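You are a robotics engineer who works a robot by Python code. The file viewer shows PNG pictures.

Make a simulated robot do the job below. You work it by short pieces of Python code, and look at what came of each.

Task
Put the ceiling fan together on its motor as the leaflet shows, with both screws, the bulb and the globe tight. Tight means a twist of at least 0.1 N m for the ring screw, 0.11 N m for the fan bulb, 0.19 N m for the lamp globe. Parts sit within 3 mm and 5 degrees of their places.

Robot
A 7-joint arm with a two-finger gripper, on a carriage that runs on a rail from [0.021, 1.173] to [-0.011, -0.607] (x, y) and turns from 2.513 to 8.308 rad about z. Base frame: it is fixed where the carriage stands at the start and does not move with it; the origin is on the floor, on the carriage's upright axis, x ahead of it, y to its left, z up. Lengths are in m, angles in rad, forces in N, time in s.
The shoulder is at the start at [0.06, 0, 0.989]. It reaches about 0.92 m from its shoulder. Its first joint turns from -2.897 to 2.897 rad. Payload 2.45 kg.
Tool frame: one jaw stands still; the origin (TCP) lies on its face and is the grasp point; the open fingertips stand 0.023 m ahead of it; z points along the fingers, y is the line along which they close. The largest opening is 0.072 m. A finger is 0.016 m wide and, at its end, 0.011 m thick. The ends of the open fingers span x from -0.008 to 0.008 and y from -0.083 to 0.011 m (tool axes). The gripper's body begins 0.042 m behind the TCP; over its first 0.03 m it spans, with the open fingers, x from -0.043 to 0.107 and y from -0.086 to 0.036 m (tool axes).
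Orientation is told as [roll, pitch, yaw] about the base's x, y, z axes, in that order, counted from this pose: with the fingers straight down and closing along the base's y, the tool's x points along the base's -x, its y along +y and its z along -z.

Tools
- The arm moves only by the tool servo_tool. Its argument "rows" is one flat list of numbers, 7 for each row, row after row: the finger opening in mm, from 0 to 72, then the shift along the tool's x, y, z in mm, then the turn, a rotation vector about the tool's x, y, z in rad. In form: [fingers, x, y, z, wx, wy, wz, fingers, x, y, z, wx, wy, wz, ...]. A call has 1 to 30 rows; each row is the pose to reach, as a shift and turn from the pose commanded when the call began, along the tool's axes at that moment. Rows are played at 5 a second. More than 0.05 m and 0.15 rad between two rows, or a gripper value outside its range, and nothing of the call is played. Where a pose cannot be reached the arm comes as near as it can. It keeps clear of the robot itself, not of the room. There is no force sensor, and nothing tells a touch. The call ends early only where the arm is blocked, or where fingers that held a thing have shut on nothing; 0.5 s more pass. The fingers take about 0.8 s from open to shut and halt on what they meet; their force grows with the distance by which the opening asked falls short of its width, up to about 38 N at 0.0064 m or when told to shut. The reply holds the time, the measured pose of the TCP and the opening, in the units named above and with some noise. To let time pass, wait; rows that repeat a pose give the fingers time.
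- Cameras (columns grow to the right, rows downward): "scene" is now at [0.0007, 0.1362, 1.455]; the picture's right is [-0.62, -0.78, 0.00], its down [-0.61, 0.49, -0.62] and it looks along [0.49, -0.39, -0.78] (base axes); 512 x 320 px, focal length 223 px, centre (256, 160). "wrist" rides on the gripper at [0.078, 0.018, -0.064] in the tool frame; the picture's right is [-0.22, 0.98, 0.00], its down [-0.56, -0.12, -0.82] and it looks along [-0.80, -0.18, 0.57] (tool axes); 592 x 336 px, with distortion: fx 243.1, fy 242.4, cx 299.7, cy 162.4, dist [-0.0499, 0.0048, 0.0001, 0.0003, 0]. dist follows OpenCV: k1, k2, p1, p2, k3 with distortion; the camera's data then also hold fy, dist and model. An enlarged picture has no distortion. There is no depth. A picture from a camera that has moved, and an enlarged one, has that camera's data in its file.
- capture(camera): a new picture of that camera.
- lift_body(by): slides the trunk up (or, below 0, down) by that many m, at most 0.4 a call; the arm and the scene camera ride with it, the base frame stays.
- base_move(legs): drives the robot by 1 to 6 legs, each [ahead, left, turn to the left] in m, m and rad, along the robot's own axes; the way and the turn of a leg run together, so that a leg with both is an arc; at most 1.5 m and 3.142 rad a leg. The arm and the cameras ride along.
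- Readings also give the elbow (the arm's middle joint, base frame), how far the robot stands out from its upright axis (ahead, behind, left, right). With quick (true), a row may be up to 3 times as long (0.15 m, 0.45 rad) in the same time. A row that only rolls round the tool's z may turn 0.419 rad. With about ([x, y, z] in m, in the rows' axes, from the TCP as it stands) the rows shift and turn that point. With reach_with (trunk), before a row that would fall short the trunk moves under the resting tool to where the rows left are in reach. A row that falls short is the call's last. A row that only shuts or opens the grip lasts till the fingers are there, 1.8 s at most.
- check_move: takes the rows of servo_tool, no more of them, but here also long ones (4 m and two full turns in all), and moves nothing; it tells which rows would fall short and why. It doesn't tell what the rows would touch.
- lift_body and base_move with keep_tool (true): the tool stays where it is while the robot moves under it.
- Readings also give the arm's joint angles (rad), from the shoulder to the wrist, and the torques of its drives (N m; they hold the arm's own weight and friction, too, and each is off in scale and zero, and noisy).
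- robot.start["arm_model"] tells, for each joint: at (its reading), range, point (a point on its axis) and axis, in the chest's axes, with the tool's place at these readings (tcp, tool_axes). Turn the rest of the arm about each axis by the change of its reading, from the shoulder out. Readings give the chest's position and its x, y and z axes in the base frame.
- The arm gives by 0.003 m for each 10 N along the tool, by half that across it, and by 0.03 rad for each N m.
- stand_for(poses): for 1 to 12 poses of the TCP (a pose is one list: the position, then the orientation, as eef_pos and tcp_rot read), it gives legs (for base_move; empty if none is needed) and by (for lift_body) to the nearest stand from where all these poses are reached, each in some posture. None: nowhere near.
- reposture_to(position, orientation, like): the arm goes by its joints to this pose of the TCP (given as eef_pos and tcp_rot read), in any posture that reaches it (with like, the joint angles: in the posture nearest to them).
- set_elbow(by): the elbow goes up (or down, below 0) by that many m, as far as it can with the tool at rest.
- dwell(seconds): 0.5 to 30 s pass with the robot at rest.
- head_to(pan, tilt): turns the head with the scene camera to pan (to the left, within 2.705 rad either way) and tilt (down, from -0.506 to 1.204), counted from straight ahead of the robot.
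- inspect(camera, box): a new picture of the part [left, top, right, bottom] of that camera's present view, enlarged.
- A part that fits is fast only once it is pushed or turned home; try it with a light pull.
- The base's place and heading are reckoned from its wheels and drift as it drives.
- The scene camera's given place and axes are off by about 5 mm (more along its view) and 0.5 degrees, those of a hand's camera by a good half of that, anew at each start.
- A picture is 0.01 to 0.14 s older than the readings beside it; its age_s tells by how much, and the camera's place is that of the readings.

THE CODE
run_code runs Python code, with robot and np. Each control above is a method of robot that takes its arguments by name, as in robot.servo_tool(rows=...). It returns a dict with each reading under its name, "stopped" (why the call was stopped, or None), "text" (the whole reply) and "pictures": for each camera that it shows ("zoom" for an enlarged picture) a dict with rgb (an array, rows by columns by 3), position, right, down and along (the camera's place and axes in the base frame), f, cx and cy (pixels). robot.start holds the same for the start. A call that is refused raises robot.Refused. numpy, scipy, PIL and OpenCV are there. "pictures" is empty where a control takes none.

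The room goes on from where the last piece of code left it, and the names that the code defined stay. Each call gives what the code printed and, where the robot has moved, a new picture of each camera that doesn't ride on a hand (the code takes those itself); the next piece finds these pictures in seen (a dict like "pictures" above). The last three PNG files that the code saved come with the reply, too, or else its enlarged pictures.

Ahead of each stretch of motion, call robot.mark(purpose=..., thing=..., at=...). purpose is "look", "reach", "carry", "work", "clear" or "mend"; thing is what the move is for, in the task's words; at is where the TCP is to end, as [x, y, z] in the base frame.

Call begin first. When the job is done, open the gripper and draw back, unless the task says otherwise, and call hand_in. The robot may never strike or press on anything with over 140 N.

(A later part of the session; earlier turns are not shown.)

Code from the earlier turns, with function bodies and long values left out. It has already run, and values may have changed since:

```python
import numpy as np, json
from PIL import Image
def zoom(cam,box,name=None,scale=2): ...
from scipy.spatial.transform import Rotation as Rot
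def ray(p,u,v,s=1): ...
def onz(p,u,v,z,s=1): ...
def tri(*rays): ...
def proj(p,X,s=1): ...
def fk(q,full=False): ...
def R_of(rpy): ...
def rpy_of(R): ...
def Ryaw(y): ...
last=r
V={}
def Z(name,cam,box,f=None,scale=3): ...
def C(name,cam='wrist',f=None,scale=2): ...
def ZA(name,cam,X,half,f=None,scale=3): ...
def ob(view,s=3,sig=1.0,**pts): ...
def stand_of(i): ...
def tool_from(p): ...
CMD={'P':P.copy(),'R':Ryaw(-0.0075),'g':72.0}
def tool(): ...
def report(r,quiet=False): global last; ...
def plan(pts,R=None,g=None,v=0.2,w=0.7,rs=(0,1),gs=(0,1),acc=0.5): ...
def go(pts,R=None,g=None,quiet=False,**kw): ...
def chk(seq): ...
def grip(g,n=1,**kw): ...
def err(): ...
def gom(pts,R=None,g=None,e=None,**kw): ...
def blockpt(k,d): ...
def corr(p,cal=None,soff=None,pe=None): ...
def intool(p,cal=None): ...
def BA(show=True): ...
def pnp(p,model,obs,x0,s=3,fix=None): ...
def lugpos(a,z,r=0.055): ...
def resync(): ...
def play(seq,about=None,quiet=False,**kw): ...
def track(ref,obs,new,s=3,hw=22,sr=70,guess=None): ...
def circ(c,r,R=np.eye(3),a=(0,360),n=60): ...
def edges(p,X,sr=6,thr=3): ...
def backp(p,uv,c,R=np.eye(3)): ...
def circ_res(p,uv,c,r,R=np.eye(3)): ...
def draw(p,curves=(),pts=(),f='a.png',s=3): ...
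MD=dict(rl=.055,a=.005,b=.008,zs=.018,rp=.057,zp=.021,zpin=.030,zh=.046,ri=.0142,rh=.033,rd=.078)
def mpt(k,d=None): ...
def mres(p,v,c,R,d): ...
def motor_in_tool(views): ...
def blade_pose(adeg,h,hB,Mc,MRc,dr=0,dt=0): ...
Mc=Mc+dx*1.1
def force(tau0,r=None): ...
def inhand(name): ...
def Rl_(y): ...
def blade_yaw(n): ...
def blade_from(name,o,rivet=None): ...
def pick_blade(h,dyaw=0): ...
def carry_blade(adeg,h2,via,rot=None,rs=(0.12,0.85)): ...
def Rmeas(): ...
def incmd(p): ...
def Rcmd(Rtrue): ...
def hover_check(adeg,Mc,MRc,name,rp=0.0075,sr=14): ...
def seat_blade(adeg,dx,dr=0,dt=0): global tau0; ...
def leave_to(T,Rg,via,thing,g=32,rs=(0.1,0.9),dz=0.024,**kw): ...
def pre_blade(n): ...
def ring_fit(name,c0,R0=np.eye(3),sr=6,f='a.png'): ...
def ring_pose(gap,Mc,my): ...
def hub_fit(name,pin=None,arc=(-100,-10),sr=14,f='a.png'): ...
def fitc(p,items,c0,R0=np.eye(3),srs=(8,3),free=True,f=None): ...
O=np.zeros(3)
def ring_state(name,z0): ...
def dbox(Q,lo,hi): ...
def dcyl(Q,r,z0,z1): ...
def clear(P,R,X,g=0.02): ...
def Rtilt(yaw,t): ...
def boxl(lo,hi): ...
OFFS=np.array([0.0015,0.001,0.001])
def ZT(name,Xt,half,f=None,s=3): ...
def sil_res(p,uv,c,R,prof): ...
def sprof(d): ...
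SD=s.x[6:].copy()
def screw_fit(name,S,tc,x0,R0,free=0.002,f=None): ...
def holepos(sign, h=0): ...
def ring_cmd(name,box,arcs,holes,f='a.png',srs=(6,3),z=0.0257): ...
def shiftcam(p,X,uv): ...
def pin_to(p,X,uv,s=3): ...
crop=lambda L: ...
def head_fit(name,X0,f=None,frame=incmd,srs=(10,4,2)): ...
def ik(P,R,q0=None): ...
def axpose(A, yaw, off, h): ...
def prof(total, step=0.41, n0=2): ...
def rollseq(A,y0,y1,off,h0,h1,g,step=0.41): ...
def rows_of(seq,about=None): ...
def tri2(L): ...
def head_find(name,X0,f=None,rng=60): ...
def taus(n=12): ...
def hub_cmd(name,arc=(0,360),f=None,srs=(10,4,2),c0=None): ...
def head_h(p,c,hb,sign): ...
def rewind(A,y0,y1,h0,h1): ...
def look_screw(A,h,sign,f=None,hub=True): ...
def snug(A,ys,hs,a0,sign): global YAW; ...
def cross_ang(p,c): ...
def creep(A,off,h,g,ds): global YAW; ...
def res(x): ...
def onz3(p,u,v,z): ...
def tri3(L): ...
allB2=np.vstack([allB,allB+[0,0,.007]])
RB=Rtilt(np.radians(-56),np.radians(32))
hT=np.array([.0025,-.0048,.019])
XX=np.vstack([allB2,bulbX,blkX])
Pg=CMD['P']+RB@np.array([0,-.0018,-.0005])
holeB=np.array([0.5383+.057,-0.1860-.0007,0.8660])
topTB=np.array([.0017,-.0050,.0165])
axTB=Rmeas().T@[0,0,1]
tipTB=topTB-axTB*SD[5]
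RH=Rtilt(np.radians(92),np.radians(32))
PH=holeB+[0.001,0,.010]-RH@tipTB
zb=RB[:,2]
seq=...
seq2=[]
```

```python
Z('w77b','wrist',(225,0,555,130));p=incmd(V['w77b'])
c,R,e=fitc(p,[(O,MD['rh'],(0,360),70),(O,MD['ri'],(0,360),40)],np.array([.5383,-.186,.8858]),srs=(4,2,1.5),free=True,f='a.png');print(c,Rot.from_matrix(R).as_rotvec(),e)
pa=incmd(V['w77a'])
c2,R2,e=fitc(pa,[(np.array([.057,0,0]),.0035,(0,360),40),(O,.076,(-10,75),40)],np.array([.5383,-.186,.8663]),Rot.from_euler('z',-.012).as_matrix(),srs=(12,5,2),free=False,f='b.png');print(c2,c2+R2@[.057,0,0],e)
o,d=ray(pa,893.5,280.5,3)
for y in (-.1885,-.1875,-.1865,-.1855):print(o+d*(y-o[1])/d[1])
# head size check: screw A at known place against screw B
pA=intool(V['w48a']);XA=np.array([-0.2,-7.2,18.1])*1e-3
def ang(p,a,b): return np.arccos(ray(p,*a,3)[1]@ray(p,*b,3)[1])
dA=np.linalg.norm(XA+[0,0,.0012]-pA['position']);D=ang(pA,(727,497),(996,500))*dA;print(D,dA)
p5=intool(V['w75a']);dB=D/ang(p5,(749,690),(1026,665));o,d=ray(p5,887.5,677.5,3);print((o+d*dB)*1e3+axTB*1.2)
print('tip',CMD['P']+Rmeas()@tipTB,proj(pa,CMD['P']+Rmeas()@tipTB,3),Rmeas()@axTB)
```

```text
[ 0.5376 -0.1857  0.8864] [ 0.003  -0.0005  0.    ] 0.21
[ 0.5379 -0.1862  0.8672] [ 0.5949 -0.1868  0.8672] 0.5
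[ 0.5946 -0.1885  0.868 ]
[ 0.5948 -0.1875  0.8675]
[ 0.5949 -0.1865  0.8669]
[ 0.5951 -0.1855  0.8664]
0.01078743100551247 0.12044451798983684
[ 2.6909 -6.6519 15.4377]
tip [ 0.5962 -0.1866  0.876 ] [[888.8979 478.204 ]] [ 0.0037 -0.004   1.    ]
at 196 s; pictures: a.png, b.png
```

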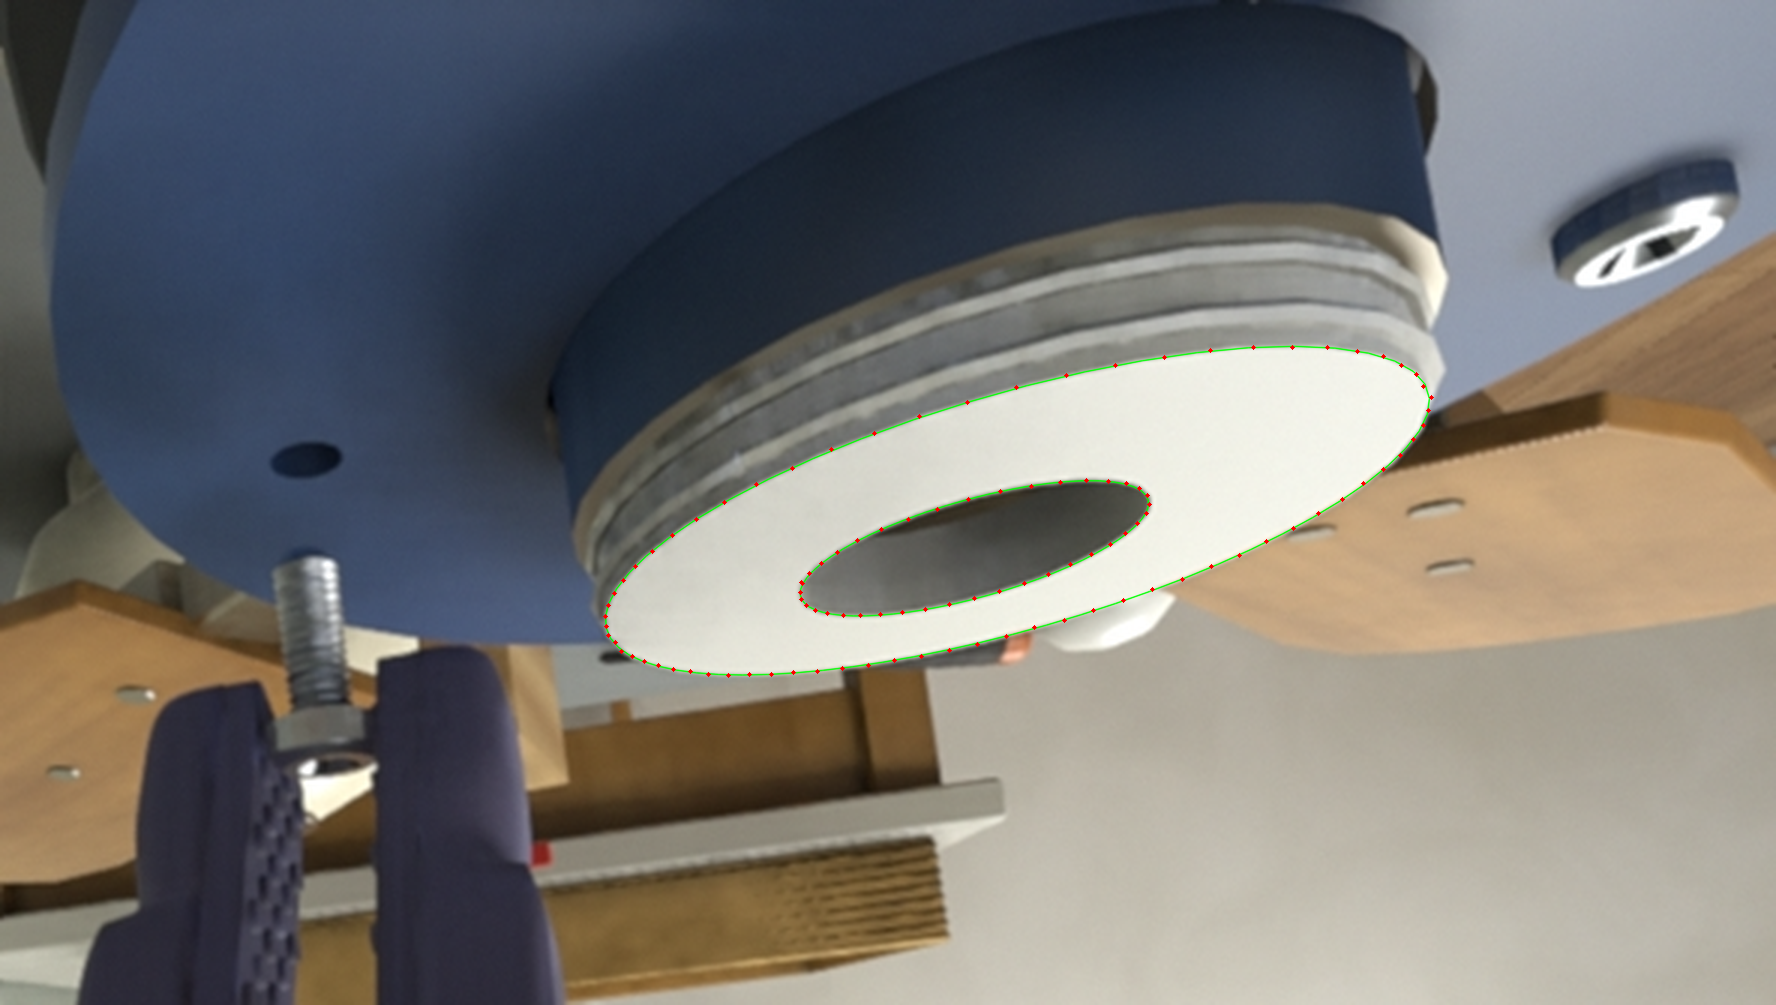

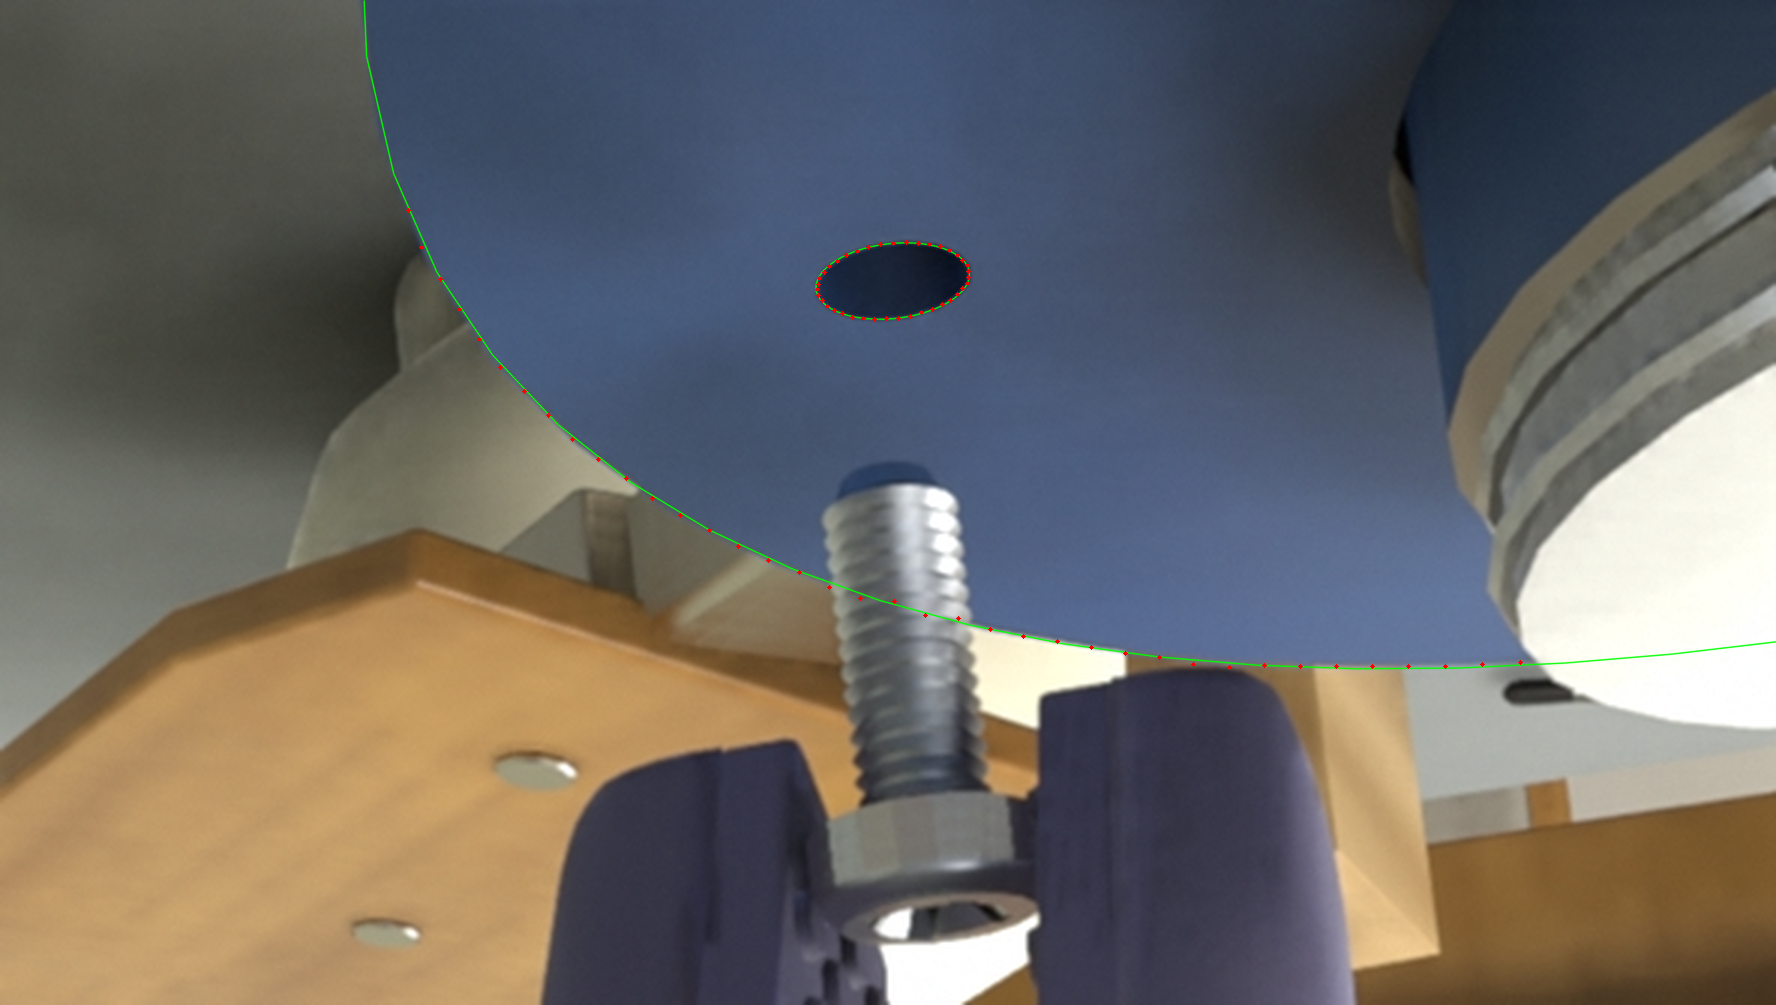

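```python
holeB=np.array([0.5949,-0.1866,0.8670])
go(CMD['P']+np.array([-1.3,0.3,-8.5])*1e-3,v=0.03);tauB=np.array(last['joint torques'])
ZT('w78a',tipTB+[0,0,-.002],0.022,'a.png')
Z('w78b','wrist',(225,0,555,140));p=incmd(V['w78b'])
c,R,e=fitc(p,[(O,MD['rh'],(0,360),70),(O,MD['ri'],(0,360),40)],np.array([.5376,-.1857,.8864]),srs=(4,2,1.5),free=True);print(c,Rot.from_matrix(R).as_rotvec(),e)
ZA('s78','scene',holeB+[0,0,0.015],0.04,'c.png')
```

```text
t 197.0 stopped None P [ 0.5896 -0.1942  0.9009] rpy [ 0.0029 -0.5622  1.6061] g 0.0099 
  err mm [-0.6696 -0.3695 -1.7752] rot [0.0036 0.0025 0.0019] 
  q [0.579, 1.065, 1.148, 1.689, -0.775, 0.908, -1.279] tau [1.08, -22.07, 8.82, -5.82, 0.27, -0.34, 0.29]
[ 0.5372 -0.1858  0.8863] [ 0.0033 -0.0015  0.    ] 0.19
at 197 s; pictures: scene, a.png, c.png
```

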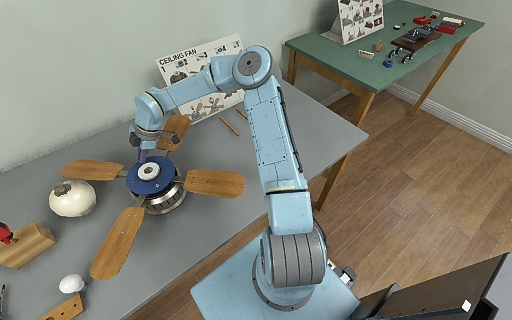

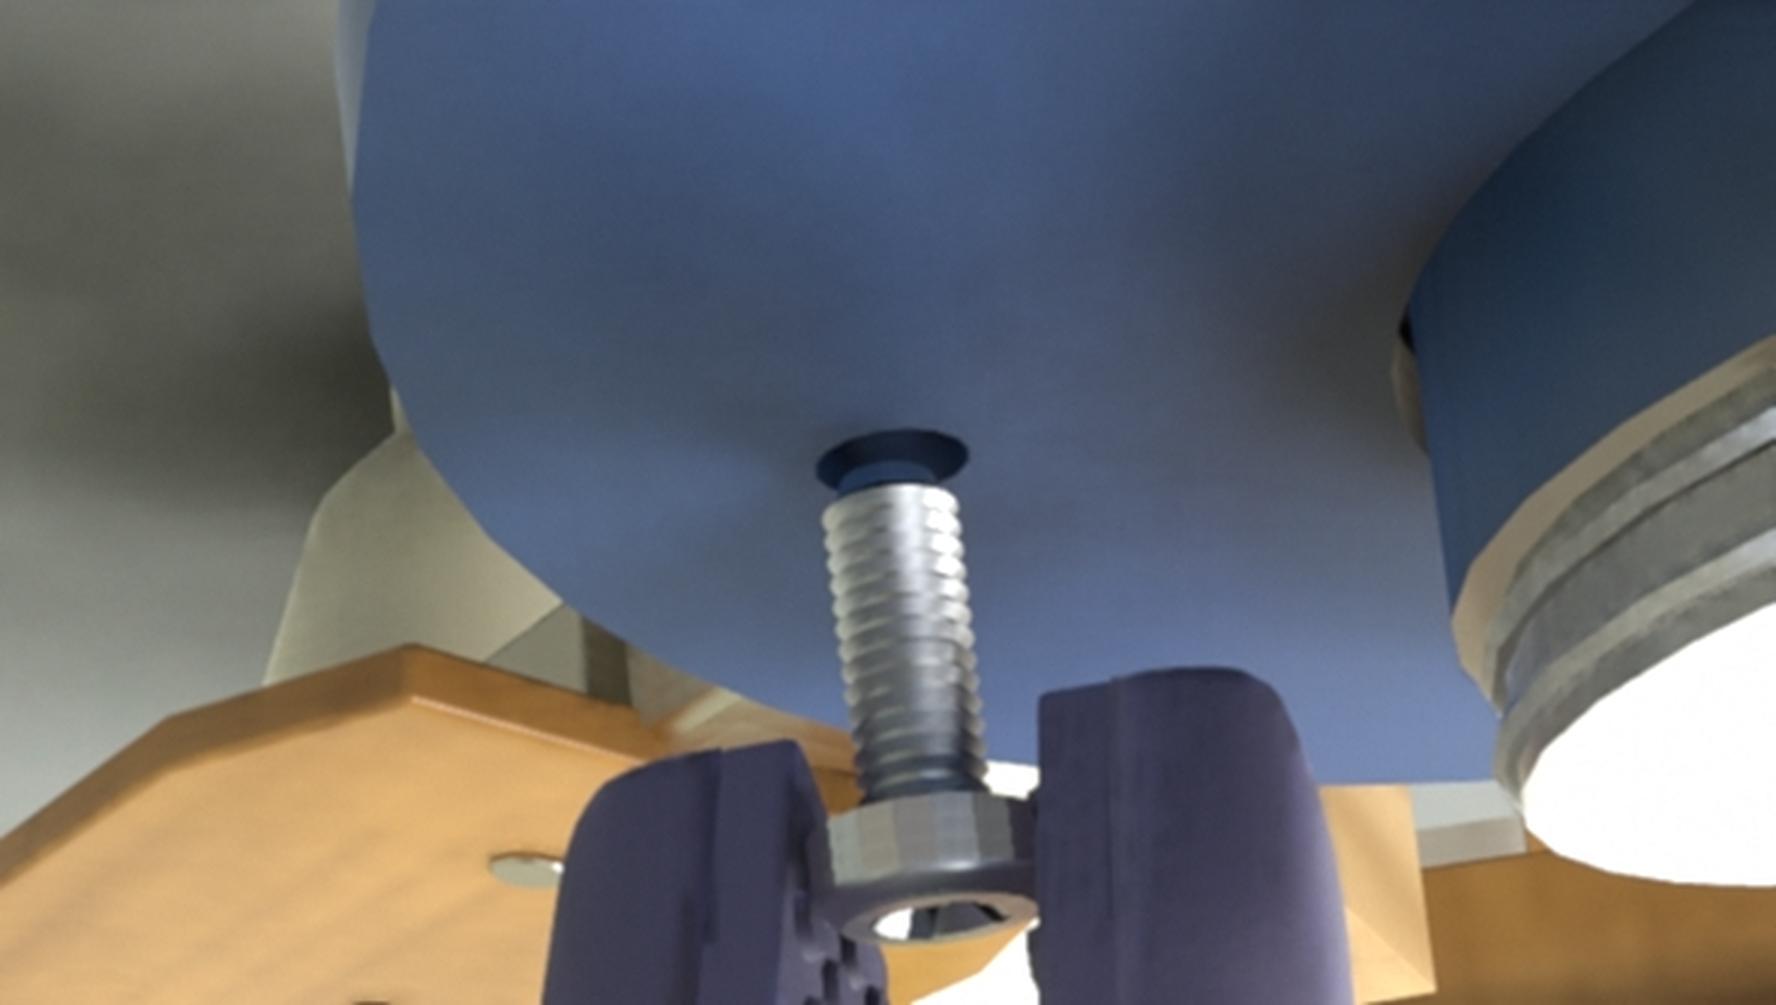

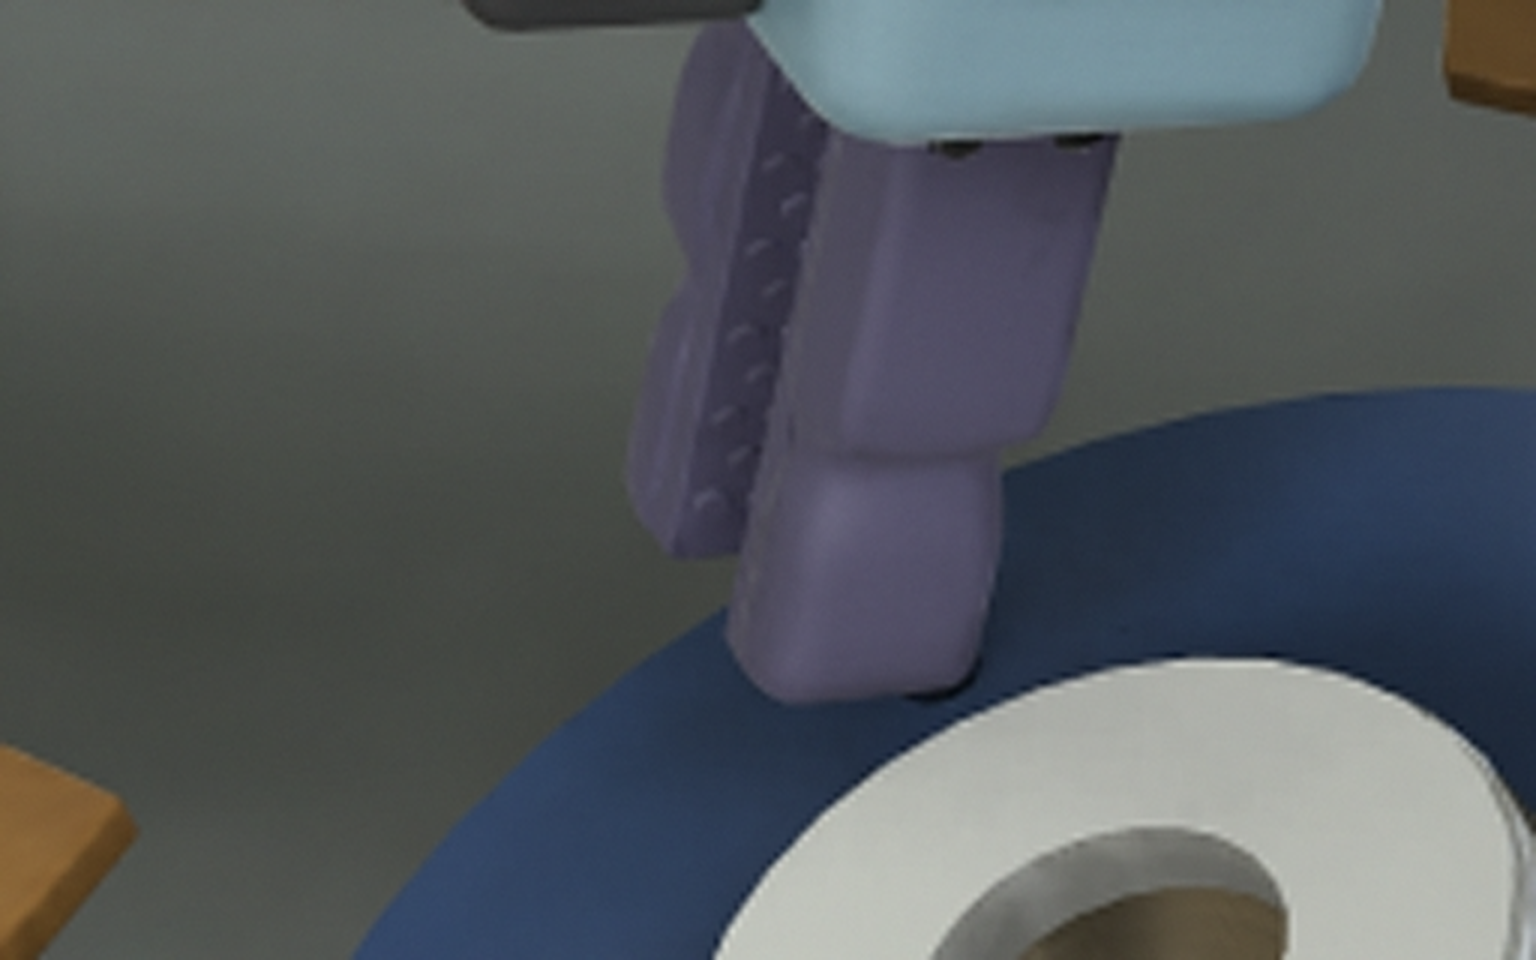

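```python
go(CMD['P']+np.array([-0.3,-0.1,-10])*1e-3,v=0.02);print(force(tauB))
ZT('w79a',tipTB+[0,0,-.002],0.022,'a.png')
```

```text
t 198.6 stopped None P [ 0.5877 -0.1936  0.8909] rpy [ 0.0002 -0.5618  1.6061] g 0.0099 
  err mm [-2.2902  0.4057 -1.7741] rot [0.0033 0.0003 0.0005] 
  q [0.578, 1.075, 1.136, 1.7, -0.78, 0.885, -1.274] tau [1.35, -21.66, 8.77, -6.3, 0.27, -0.19, 0.23]
[-1.37  0.68 -0.28 -0.04 -0.32 -0.26]
at 199 s; pictures: scene, a.png
```

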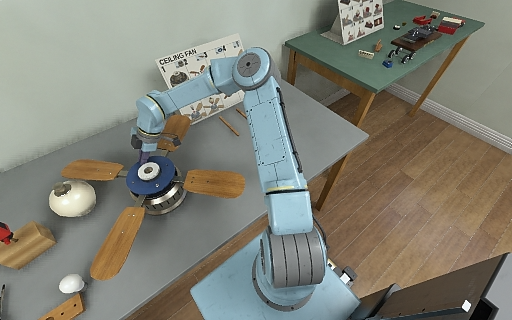

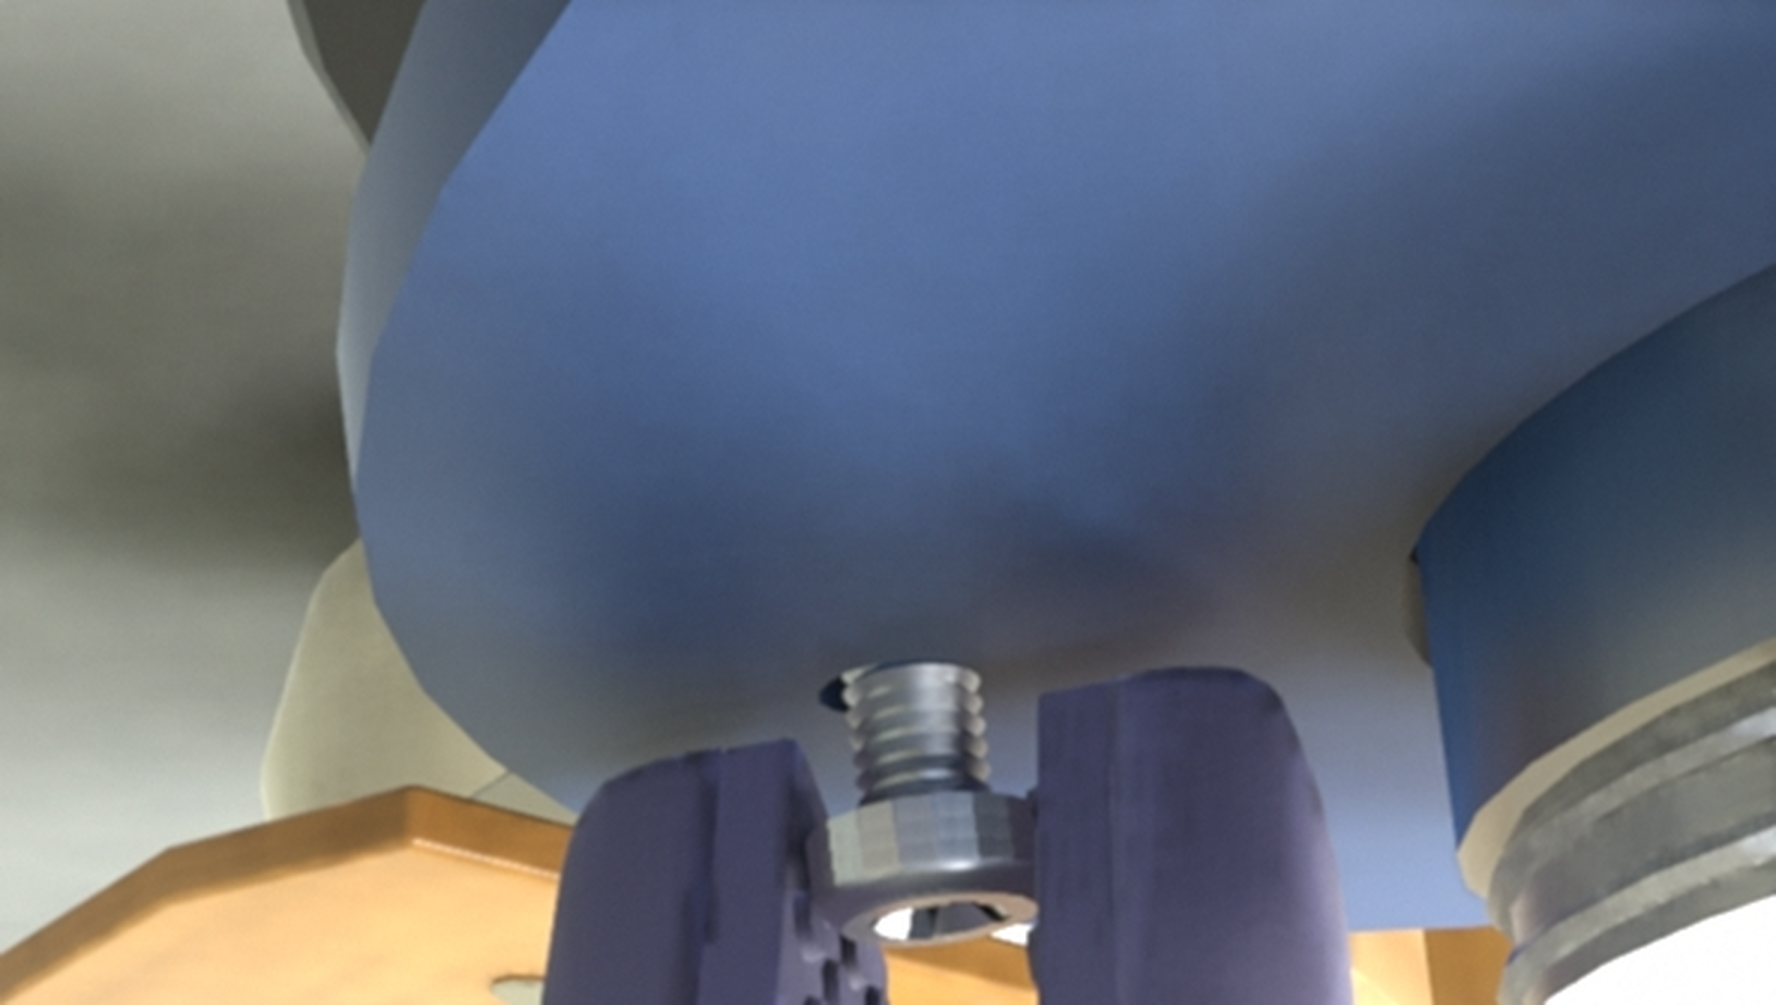

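```python
axB=np.array([0.5951,-0.1867,0.8673])
robot.mark(purpose='reach',thing='ring screw',at=[float(x) for x in axpose(axB,3.6,.0048,.003)[0]])
y=CMD['R'][:,1];sv=dict(CMD);P0=CMD['P']-y*0.0003+[0,0,-.0005];P1=P0+y*0.0022+[0,0,.0007]
pre=[(P0,CMD['R'],0),(P0,CMD['R'],15),(P1,CMD['R'],15)]
CMD.update(P=P1,g=15);P,R=axpose(axB,1.75,.0072,.0032);seq=plan([P],R,w=0.65,acc=0.3);CMD.update(sv)
for Pp,Rr,g in pre+seq:
    cs=np.array([(x,y,.023) for x in(-.008,.008) for y in(-.025,.011)])@Rr.T+Pp
    print(round((cs[:,2].min()-axB[2])*1e3,1),Rr.T@(axB+[0,0,.005]-Pp)*1e3)
play(pre+seq)
ZT('w80a',np.array([0,-.007,.02]),0.02,'a.png');p80,c80=head_find('w80a',axB+[0,0,.0075],rng=30);hb=hub_cmd('w80h',f='b.png');print(head_h(p80,c80,hb,1))
```

```text
1.2 [ 4.5454 -5.0606 20.6512]
1.2 [ 4.5454 -5.0606 20.6512]
1.9 [ 4.9163 -7.2606 21.2448]
1.7 [ 4.5247 -7.2625 21.2252]
1.4 [ 3.4815 -7.263  21.1775]
1.5 [ 2.3883 -7.2545 21.1465]
2.0 [ 1.3233 -7.2359 21.1477]
2.8 [ 0.3541 -7.2107 21.1807]
3.2 [-0.  -7.2 21.2]
t 201.1 stopped None P [ 0.5875 -0.1883  0.8916] rpy [ 0.0025 -0.0001  1.7496] g 0.0143 
  err mm [-0.5498 -0.2787 -1.8842] rot [-0.0003  0.0025 -0.0004] 
  q [0.243, 0.874, 0.838, 1.634, -1.068, 1.157, -1.22] tau [1.5, -22.69, 6.04, -7.55, -0.09, -0.06, 0.32]
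head top [ 0.5945 -0.1869  0.8747] tool [ 0.138  -6.6617 18.7636] rms 0.2
hub [ 0.5375 -0.1858  0.8856] 0.48
head top under hub top [  0.043   -0.0046 -11.376 ]
[ 0.5946 -0.1865  0.8743]
at 201 s; pictures: scene, a.png, b.png
```

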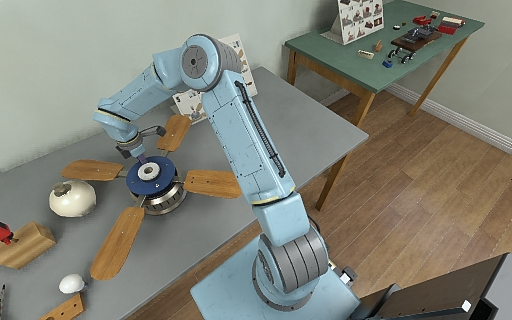

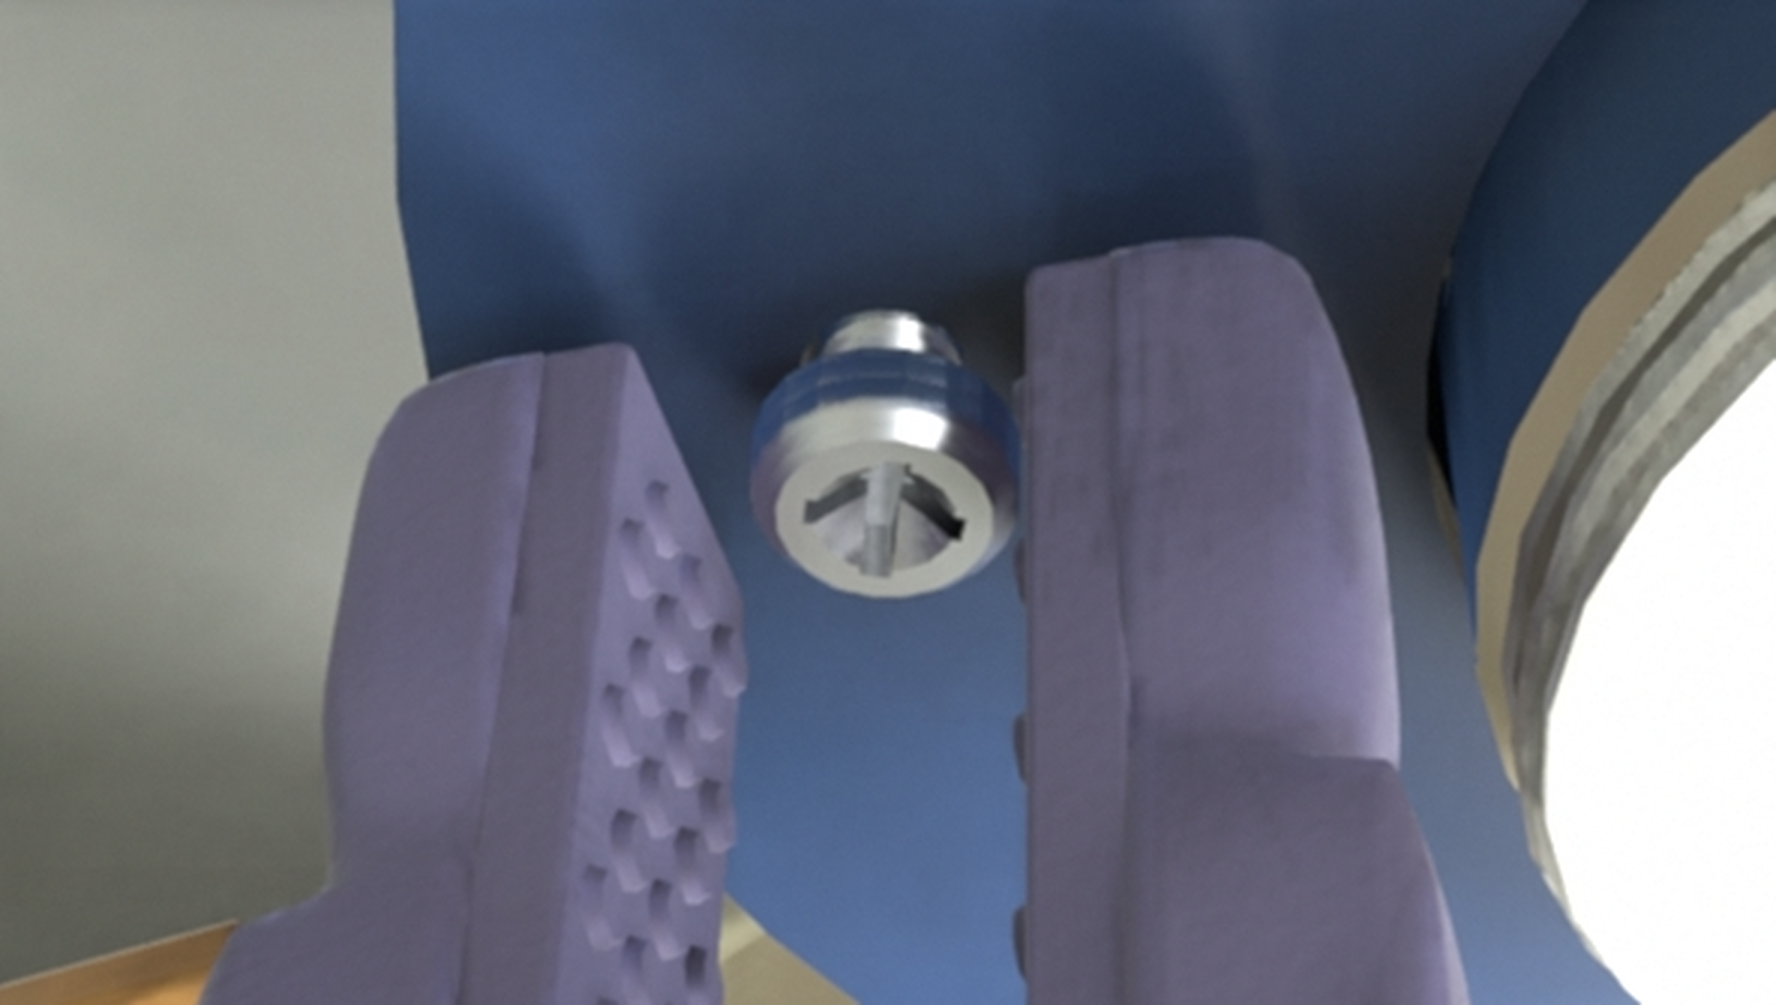

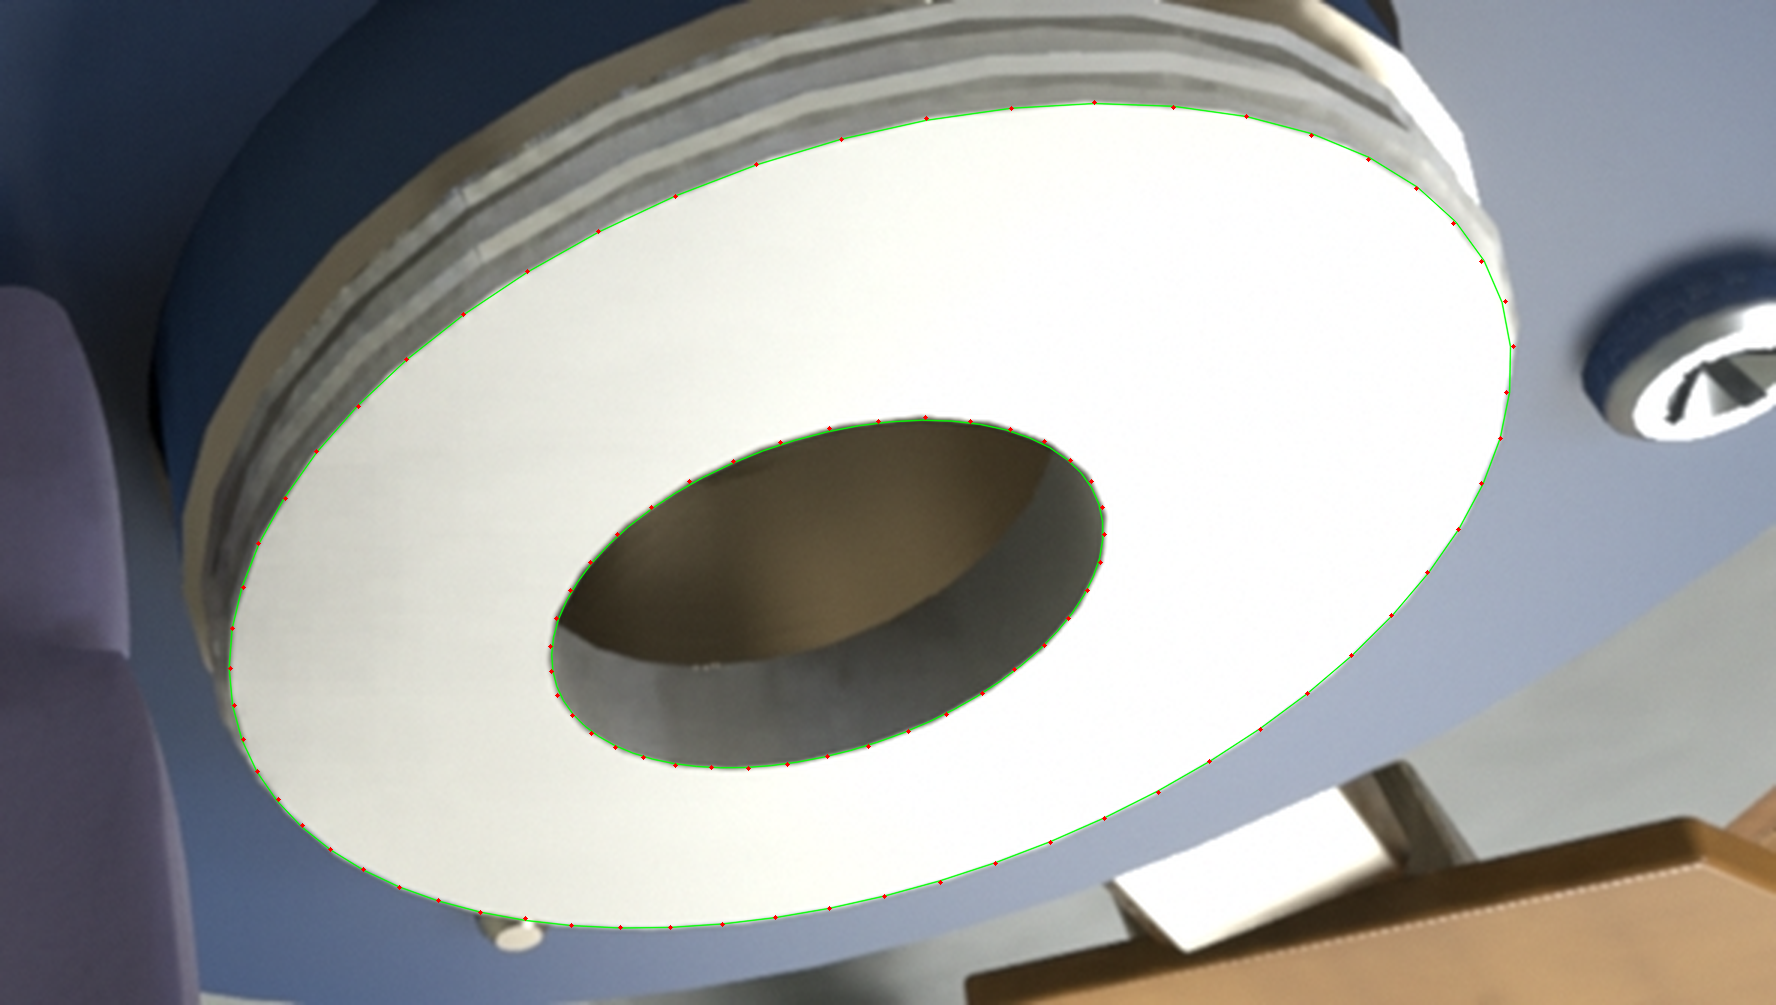

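```python
axB=np.array([0.5948,-0.1866,0.8673]);GS=0
P2,R2=axpose(axB,3.5,.0049,.0024)
play(rollseq(axB,1.75,3.5,0.0072,0.0032,0.0028,15,0.25)+[(P2,R2,15),(P2,R2,GS)],about=[0,-.0072,.02])
robot.mark(purpose='work',thing='ring screw',at=[float(x) for x in axpose(axB,-2.4,.0048,.001)[0]])
look_screw(axB,.007,1,'a.png',False)
play(rollseq(axB,3.5,-2.2,0.0048,0.0024,0.0010,GS,0.39),about=[0,-.0048,.02]);YAW=-2.2
creep(axB,.0048,.001,0,[.05]*3);creep(axB,.0048,.001,0,[.025]*3);creep(axB,.0048,.001,0,[.012]*3)
print(last['joint angles'])
look_screw(axB,.006,1,'b.png')
```

```text
t 203.6 stopped None P [ 0.5942 -0.1923  0.8921] rpy [ 0.0025  0.0015 -2.7794] g 0.0096 
  err mm [-2.3291 -1.129  -0.6053] rot [-0.0018 -0.0022  0.0038] 
  q [0.325, 0.976, 1.016, 1.606, -1.278, 1.295, -2.929] tau [0.08, -22.35, 8.6, -7.08, 0.34, -0.36, 0.35]
head top [ 0.5954 -0.1866  0.8754] tool [ 0.5255 -4.7084 17.3183] rms 0.65
  cross world/tool (np.float64(78.3), np.float64(57.6))
t 207.2 stopped None P [ 0.5969 -0.1897  0.89  ] rpy [ 0.0011 -0.0014 -2.2035] g 0.0096 
  err mm [-1.7643 -0.3205 -1.2586] rot [-0.0018 -0.0001 -0.0035] 
  q [-0.244, 0.73, 0.028, 1.595, -0.281, 0.953, 2.227] tau [-0.86, -23.7, 2.1, -8.72, 0.58, 0.38, 0.31]
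208.1 None tau [0.13, -23.47, 0.77, -8.94, 0.37, 0.06, 0.34] yaw lag 0.002 g 0.0096
209.0 None tau [0.92, -23.45, 0.38, -8.73, 0.32, -0.06, 0.33] yaw lag 0.005 g 0.0096
209.7 None tau [0.96, -23.62, 0.22, -8.68, 0.25, -0.09, 0.32] yaw lag 0.007 g 0.0096
[-0.288, 0.73, -0.044, 1.597, -0.215, 0.955, 2.426]
head top [ 0.5958 -0.1862  0.8746] tool [ 1.0915 -4.5062 16.7227] rms 0.64
  cross world/tool (np.float64(8.5), np.float64(59.2))
hub [ 0.5378 -0.1856  0.8858] 0.6
head top under hub top [  0.1351  -0.3024 -12.1208]
at 210 s; pictures: scene, a.png, b.png
```

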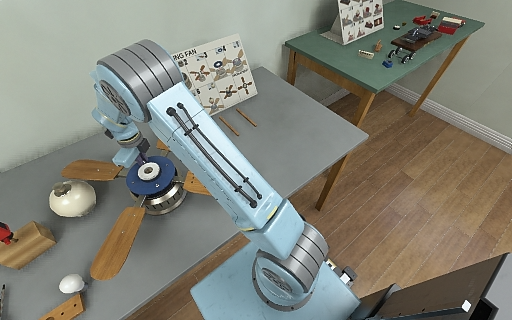

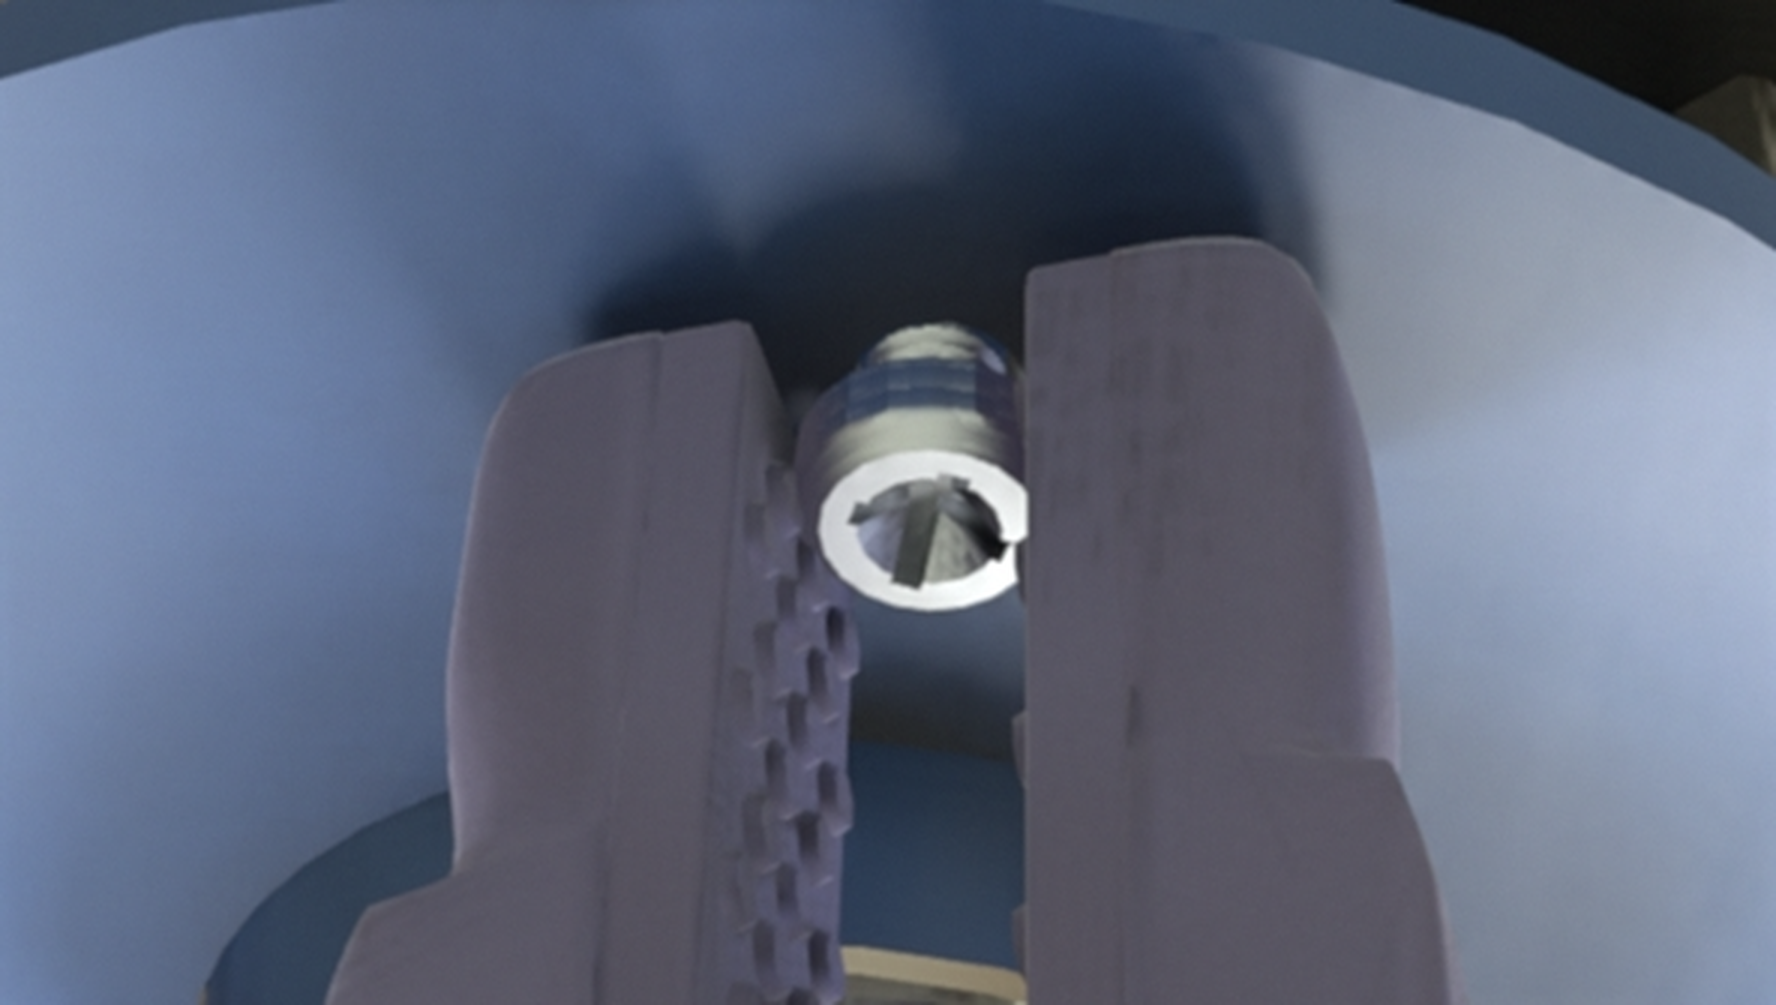

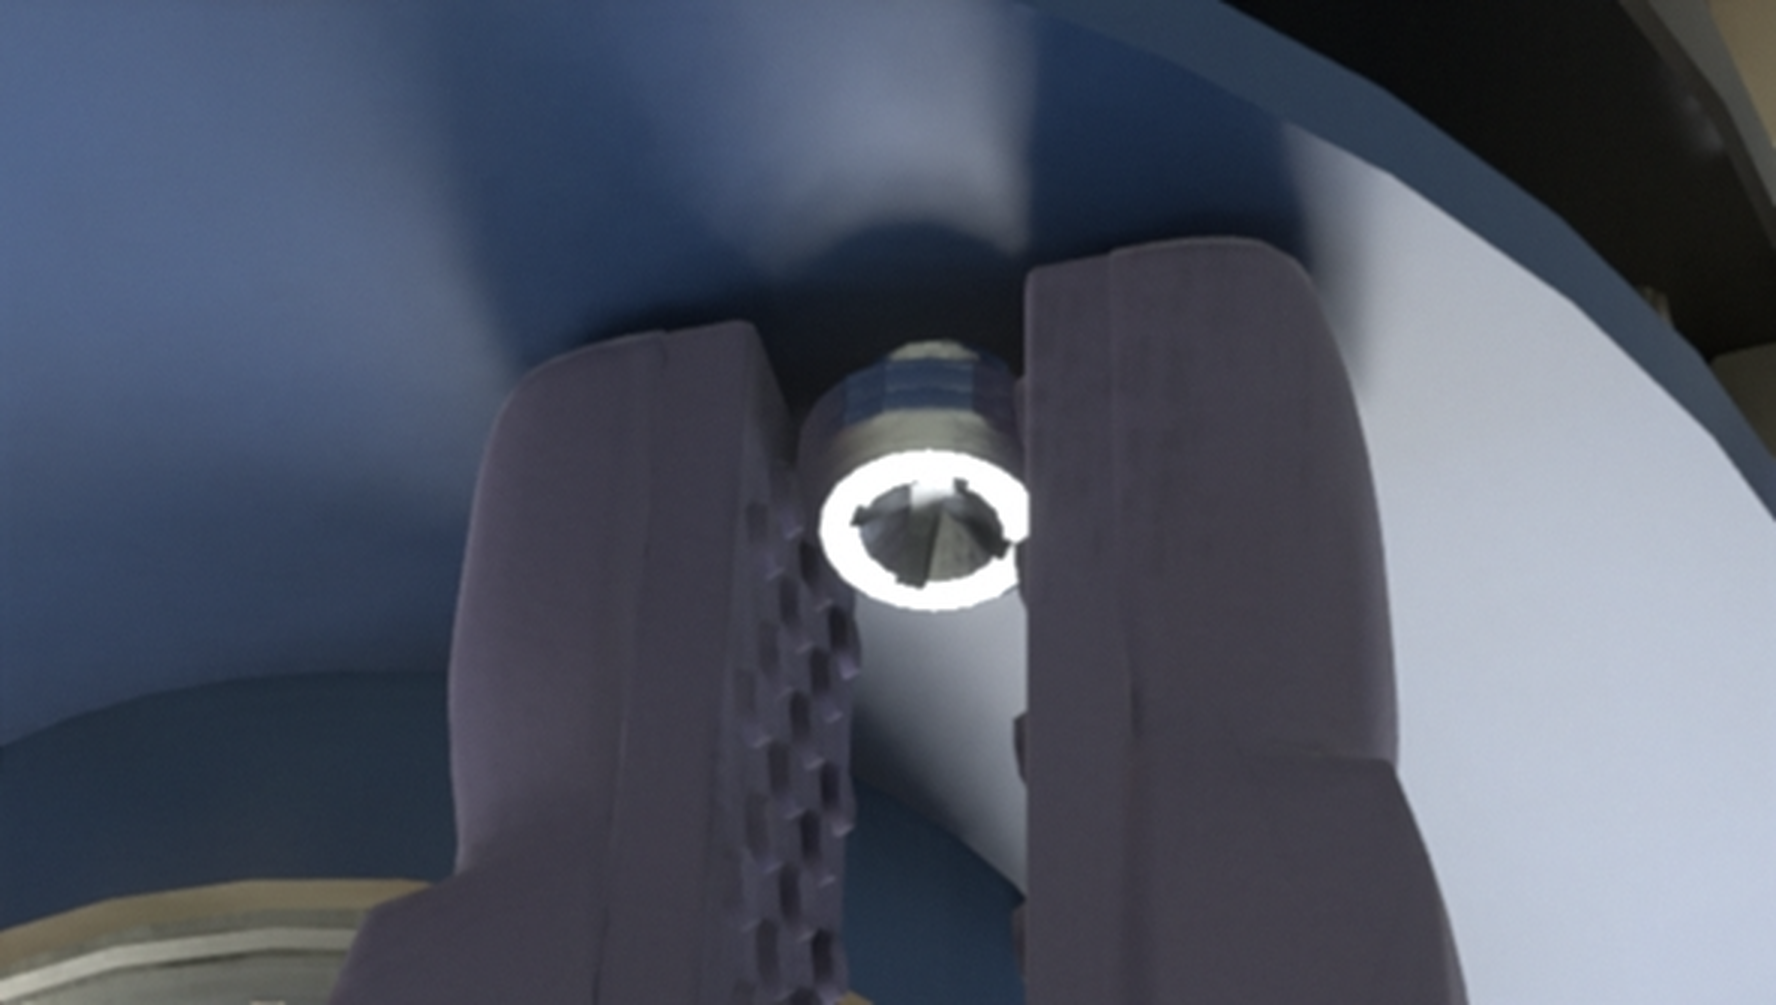

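```python
t0=np.array(last['joint torques']);P0=CMD['P'].copy();R0=CMD['R'].copy()
pw1=intool(V['w1']);u,v=proj(pw1,np.array([0,-.007,.02]))[0];h=0.02/((np.array([0,-.007,.02])-pw1['position'])@pw1['along'])*pw1['f'];bx=[int(round(b)) for b in (u-h,v-h,u+h,v+h)]
play([(P0-[0,0,d],R0,0) for d in (.003,.007,.010)]);F=force(t0);z1=robot.inspect(camera='wrist',box=bx)['pictures']['zoom']
play([(P0-[0,0,d],R0,0) for d in (.005,.0005)]);print(F,force(t0))
Image.fromarray(z1['rgb']).resize((1776,1005),Image.LANCZOS).save('a.png')
look_screw(axB,.006,1,'b.png')
```

```text
t 210.5 stopped None P [ 0.597 -0.191  0.89 ] rpy [-0.0006 -0.0005 -2.4585] g 0.0096 
  err mm [-0.8208 -0.6426  8.701 ] rot [0.0002 0.0008 0.0025] 
  q [-0.29, 0.733, -0.045, 1.593, -0.211, 0.953, 2.426] tau [0.24, -12.11, 1.1, -4.98, 0.51, -0.81, 0.32]
t 211.2 stopped None P [ 0.5963 -0.1912  0.8897] rpy [ 0.0001 -0.0024 -2.4572] g 0.0096 
  err mm [-1.5432 -0.8515 -1.058 ] rot [-0.0016  0.0018  0.0038] 
  q [-0.291, 0.73, -0.047, 1.595, -0.213, 0.958, 2.423] tau [0.16, -23.96, 0.77, -9.85, 0.31, -0.25, 0.29]
[-4.45 -2.51 21.46 -0.1   0.03  0.  ] [-2.62 -2.07 -0.9   0.21 -0.29 -0.03]
head top [ 0.5959 -0.1862  0.8742] tool [ 1.1667 -4.4711 16.6362] rms 0.64
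  cross world/tool (np.float64(8.8), np.float64(59.5))
hub [ 0.5376 -0.1858  0.8851] 0.63
head top under hub top [  0.1068  -0.2392 -12.1597]
at 211 s; pictures: scene, a.png, b.png
```

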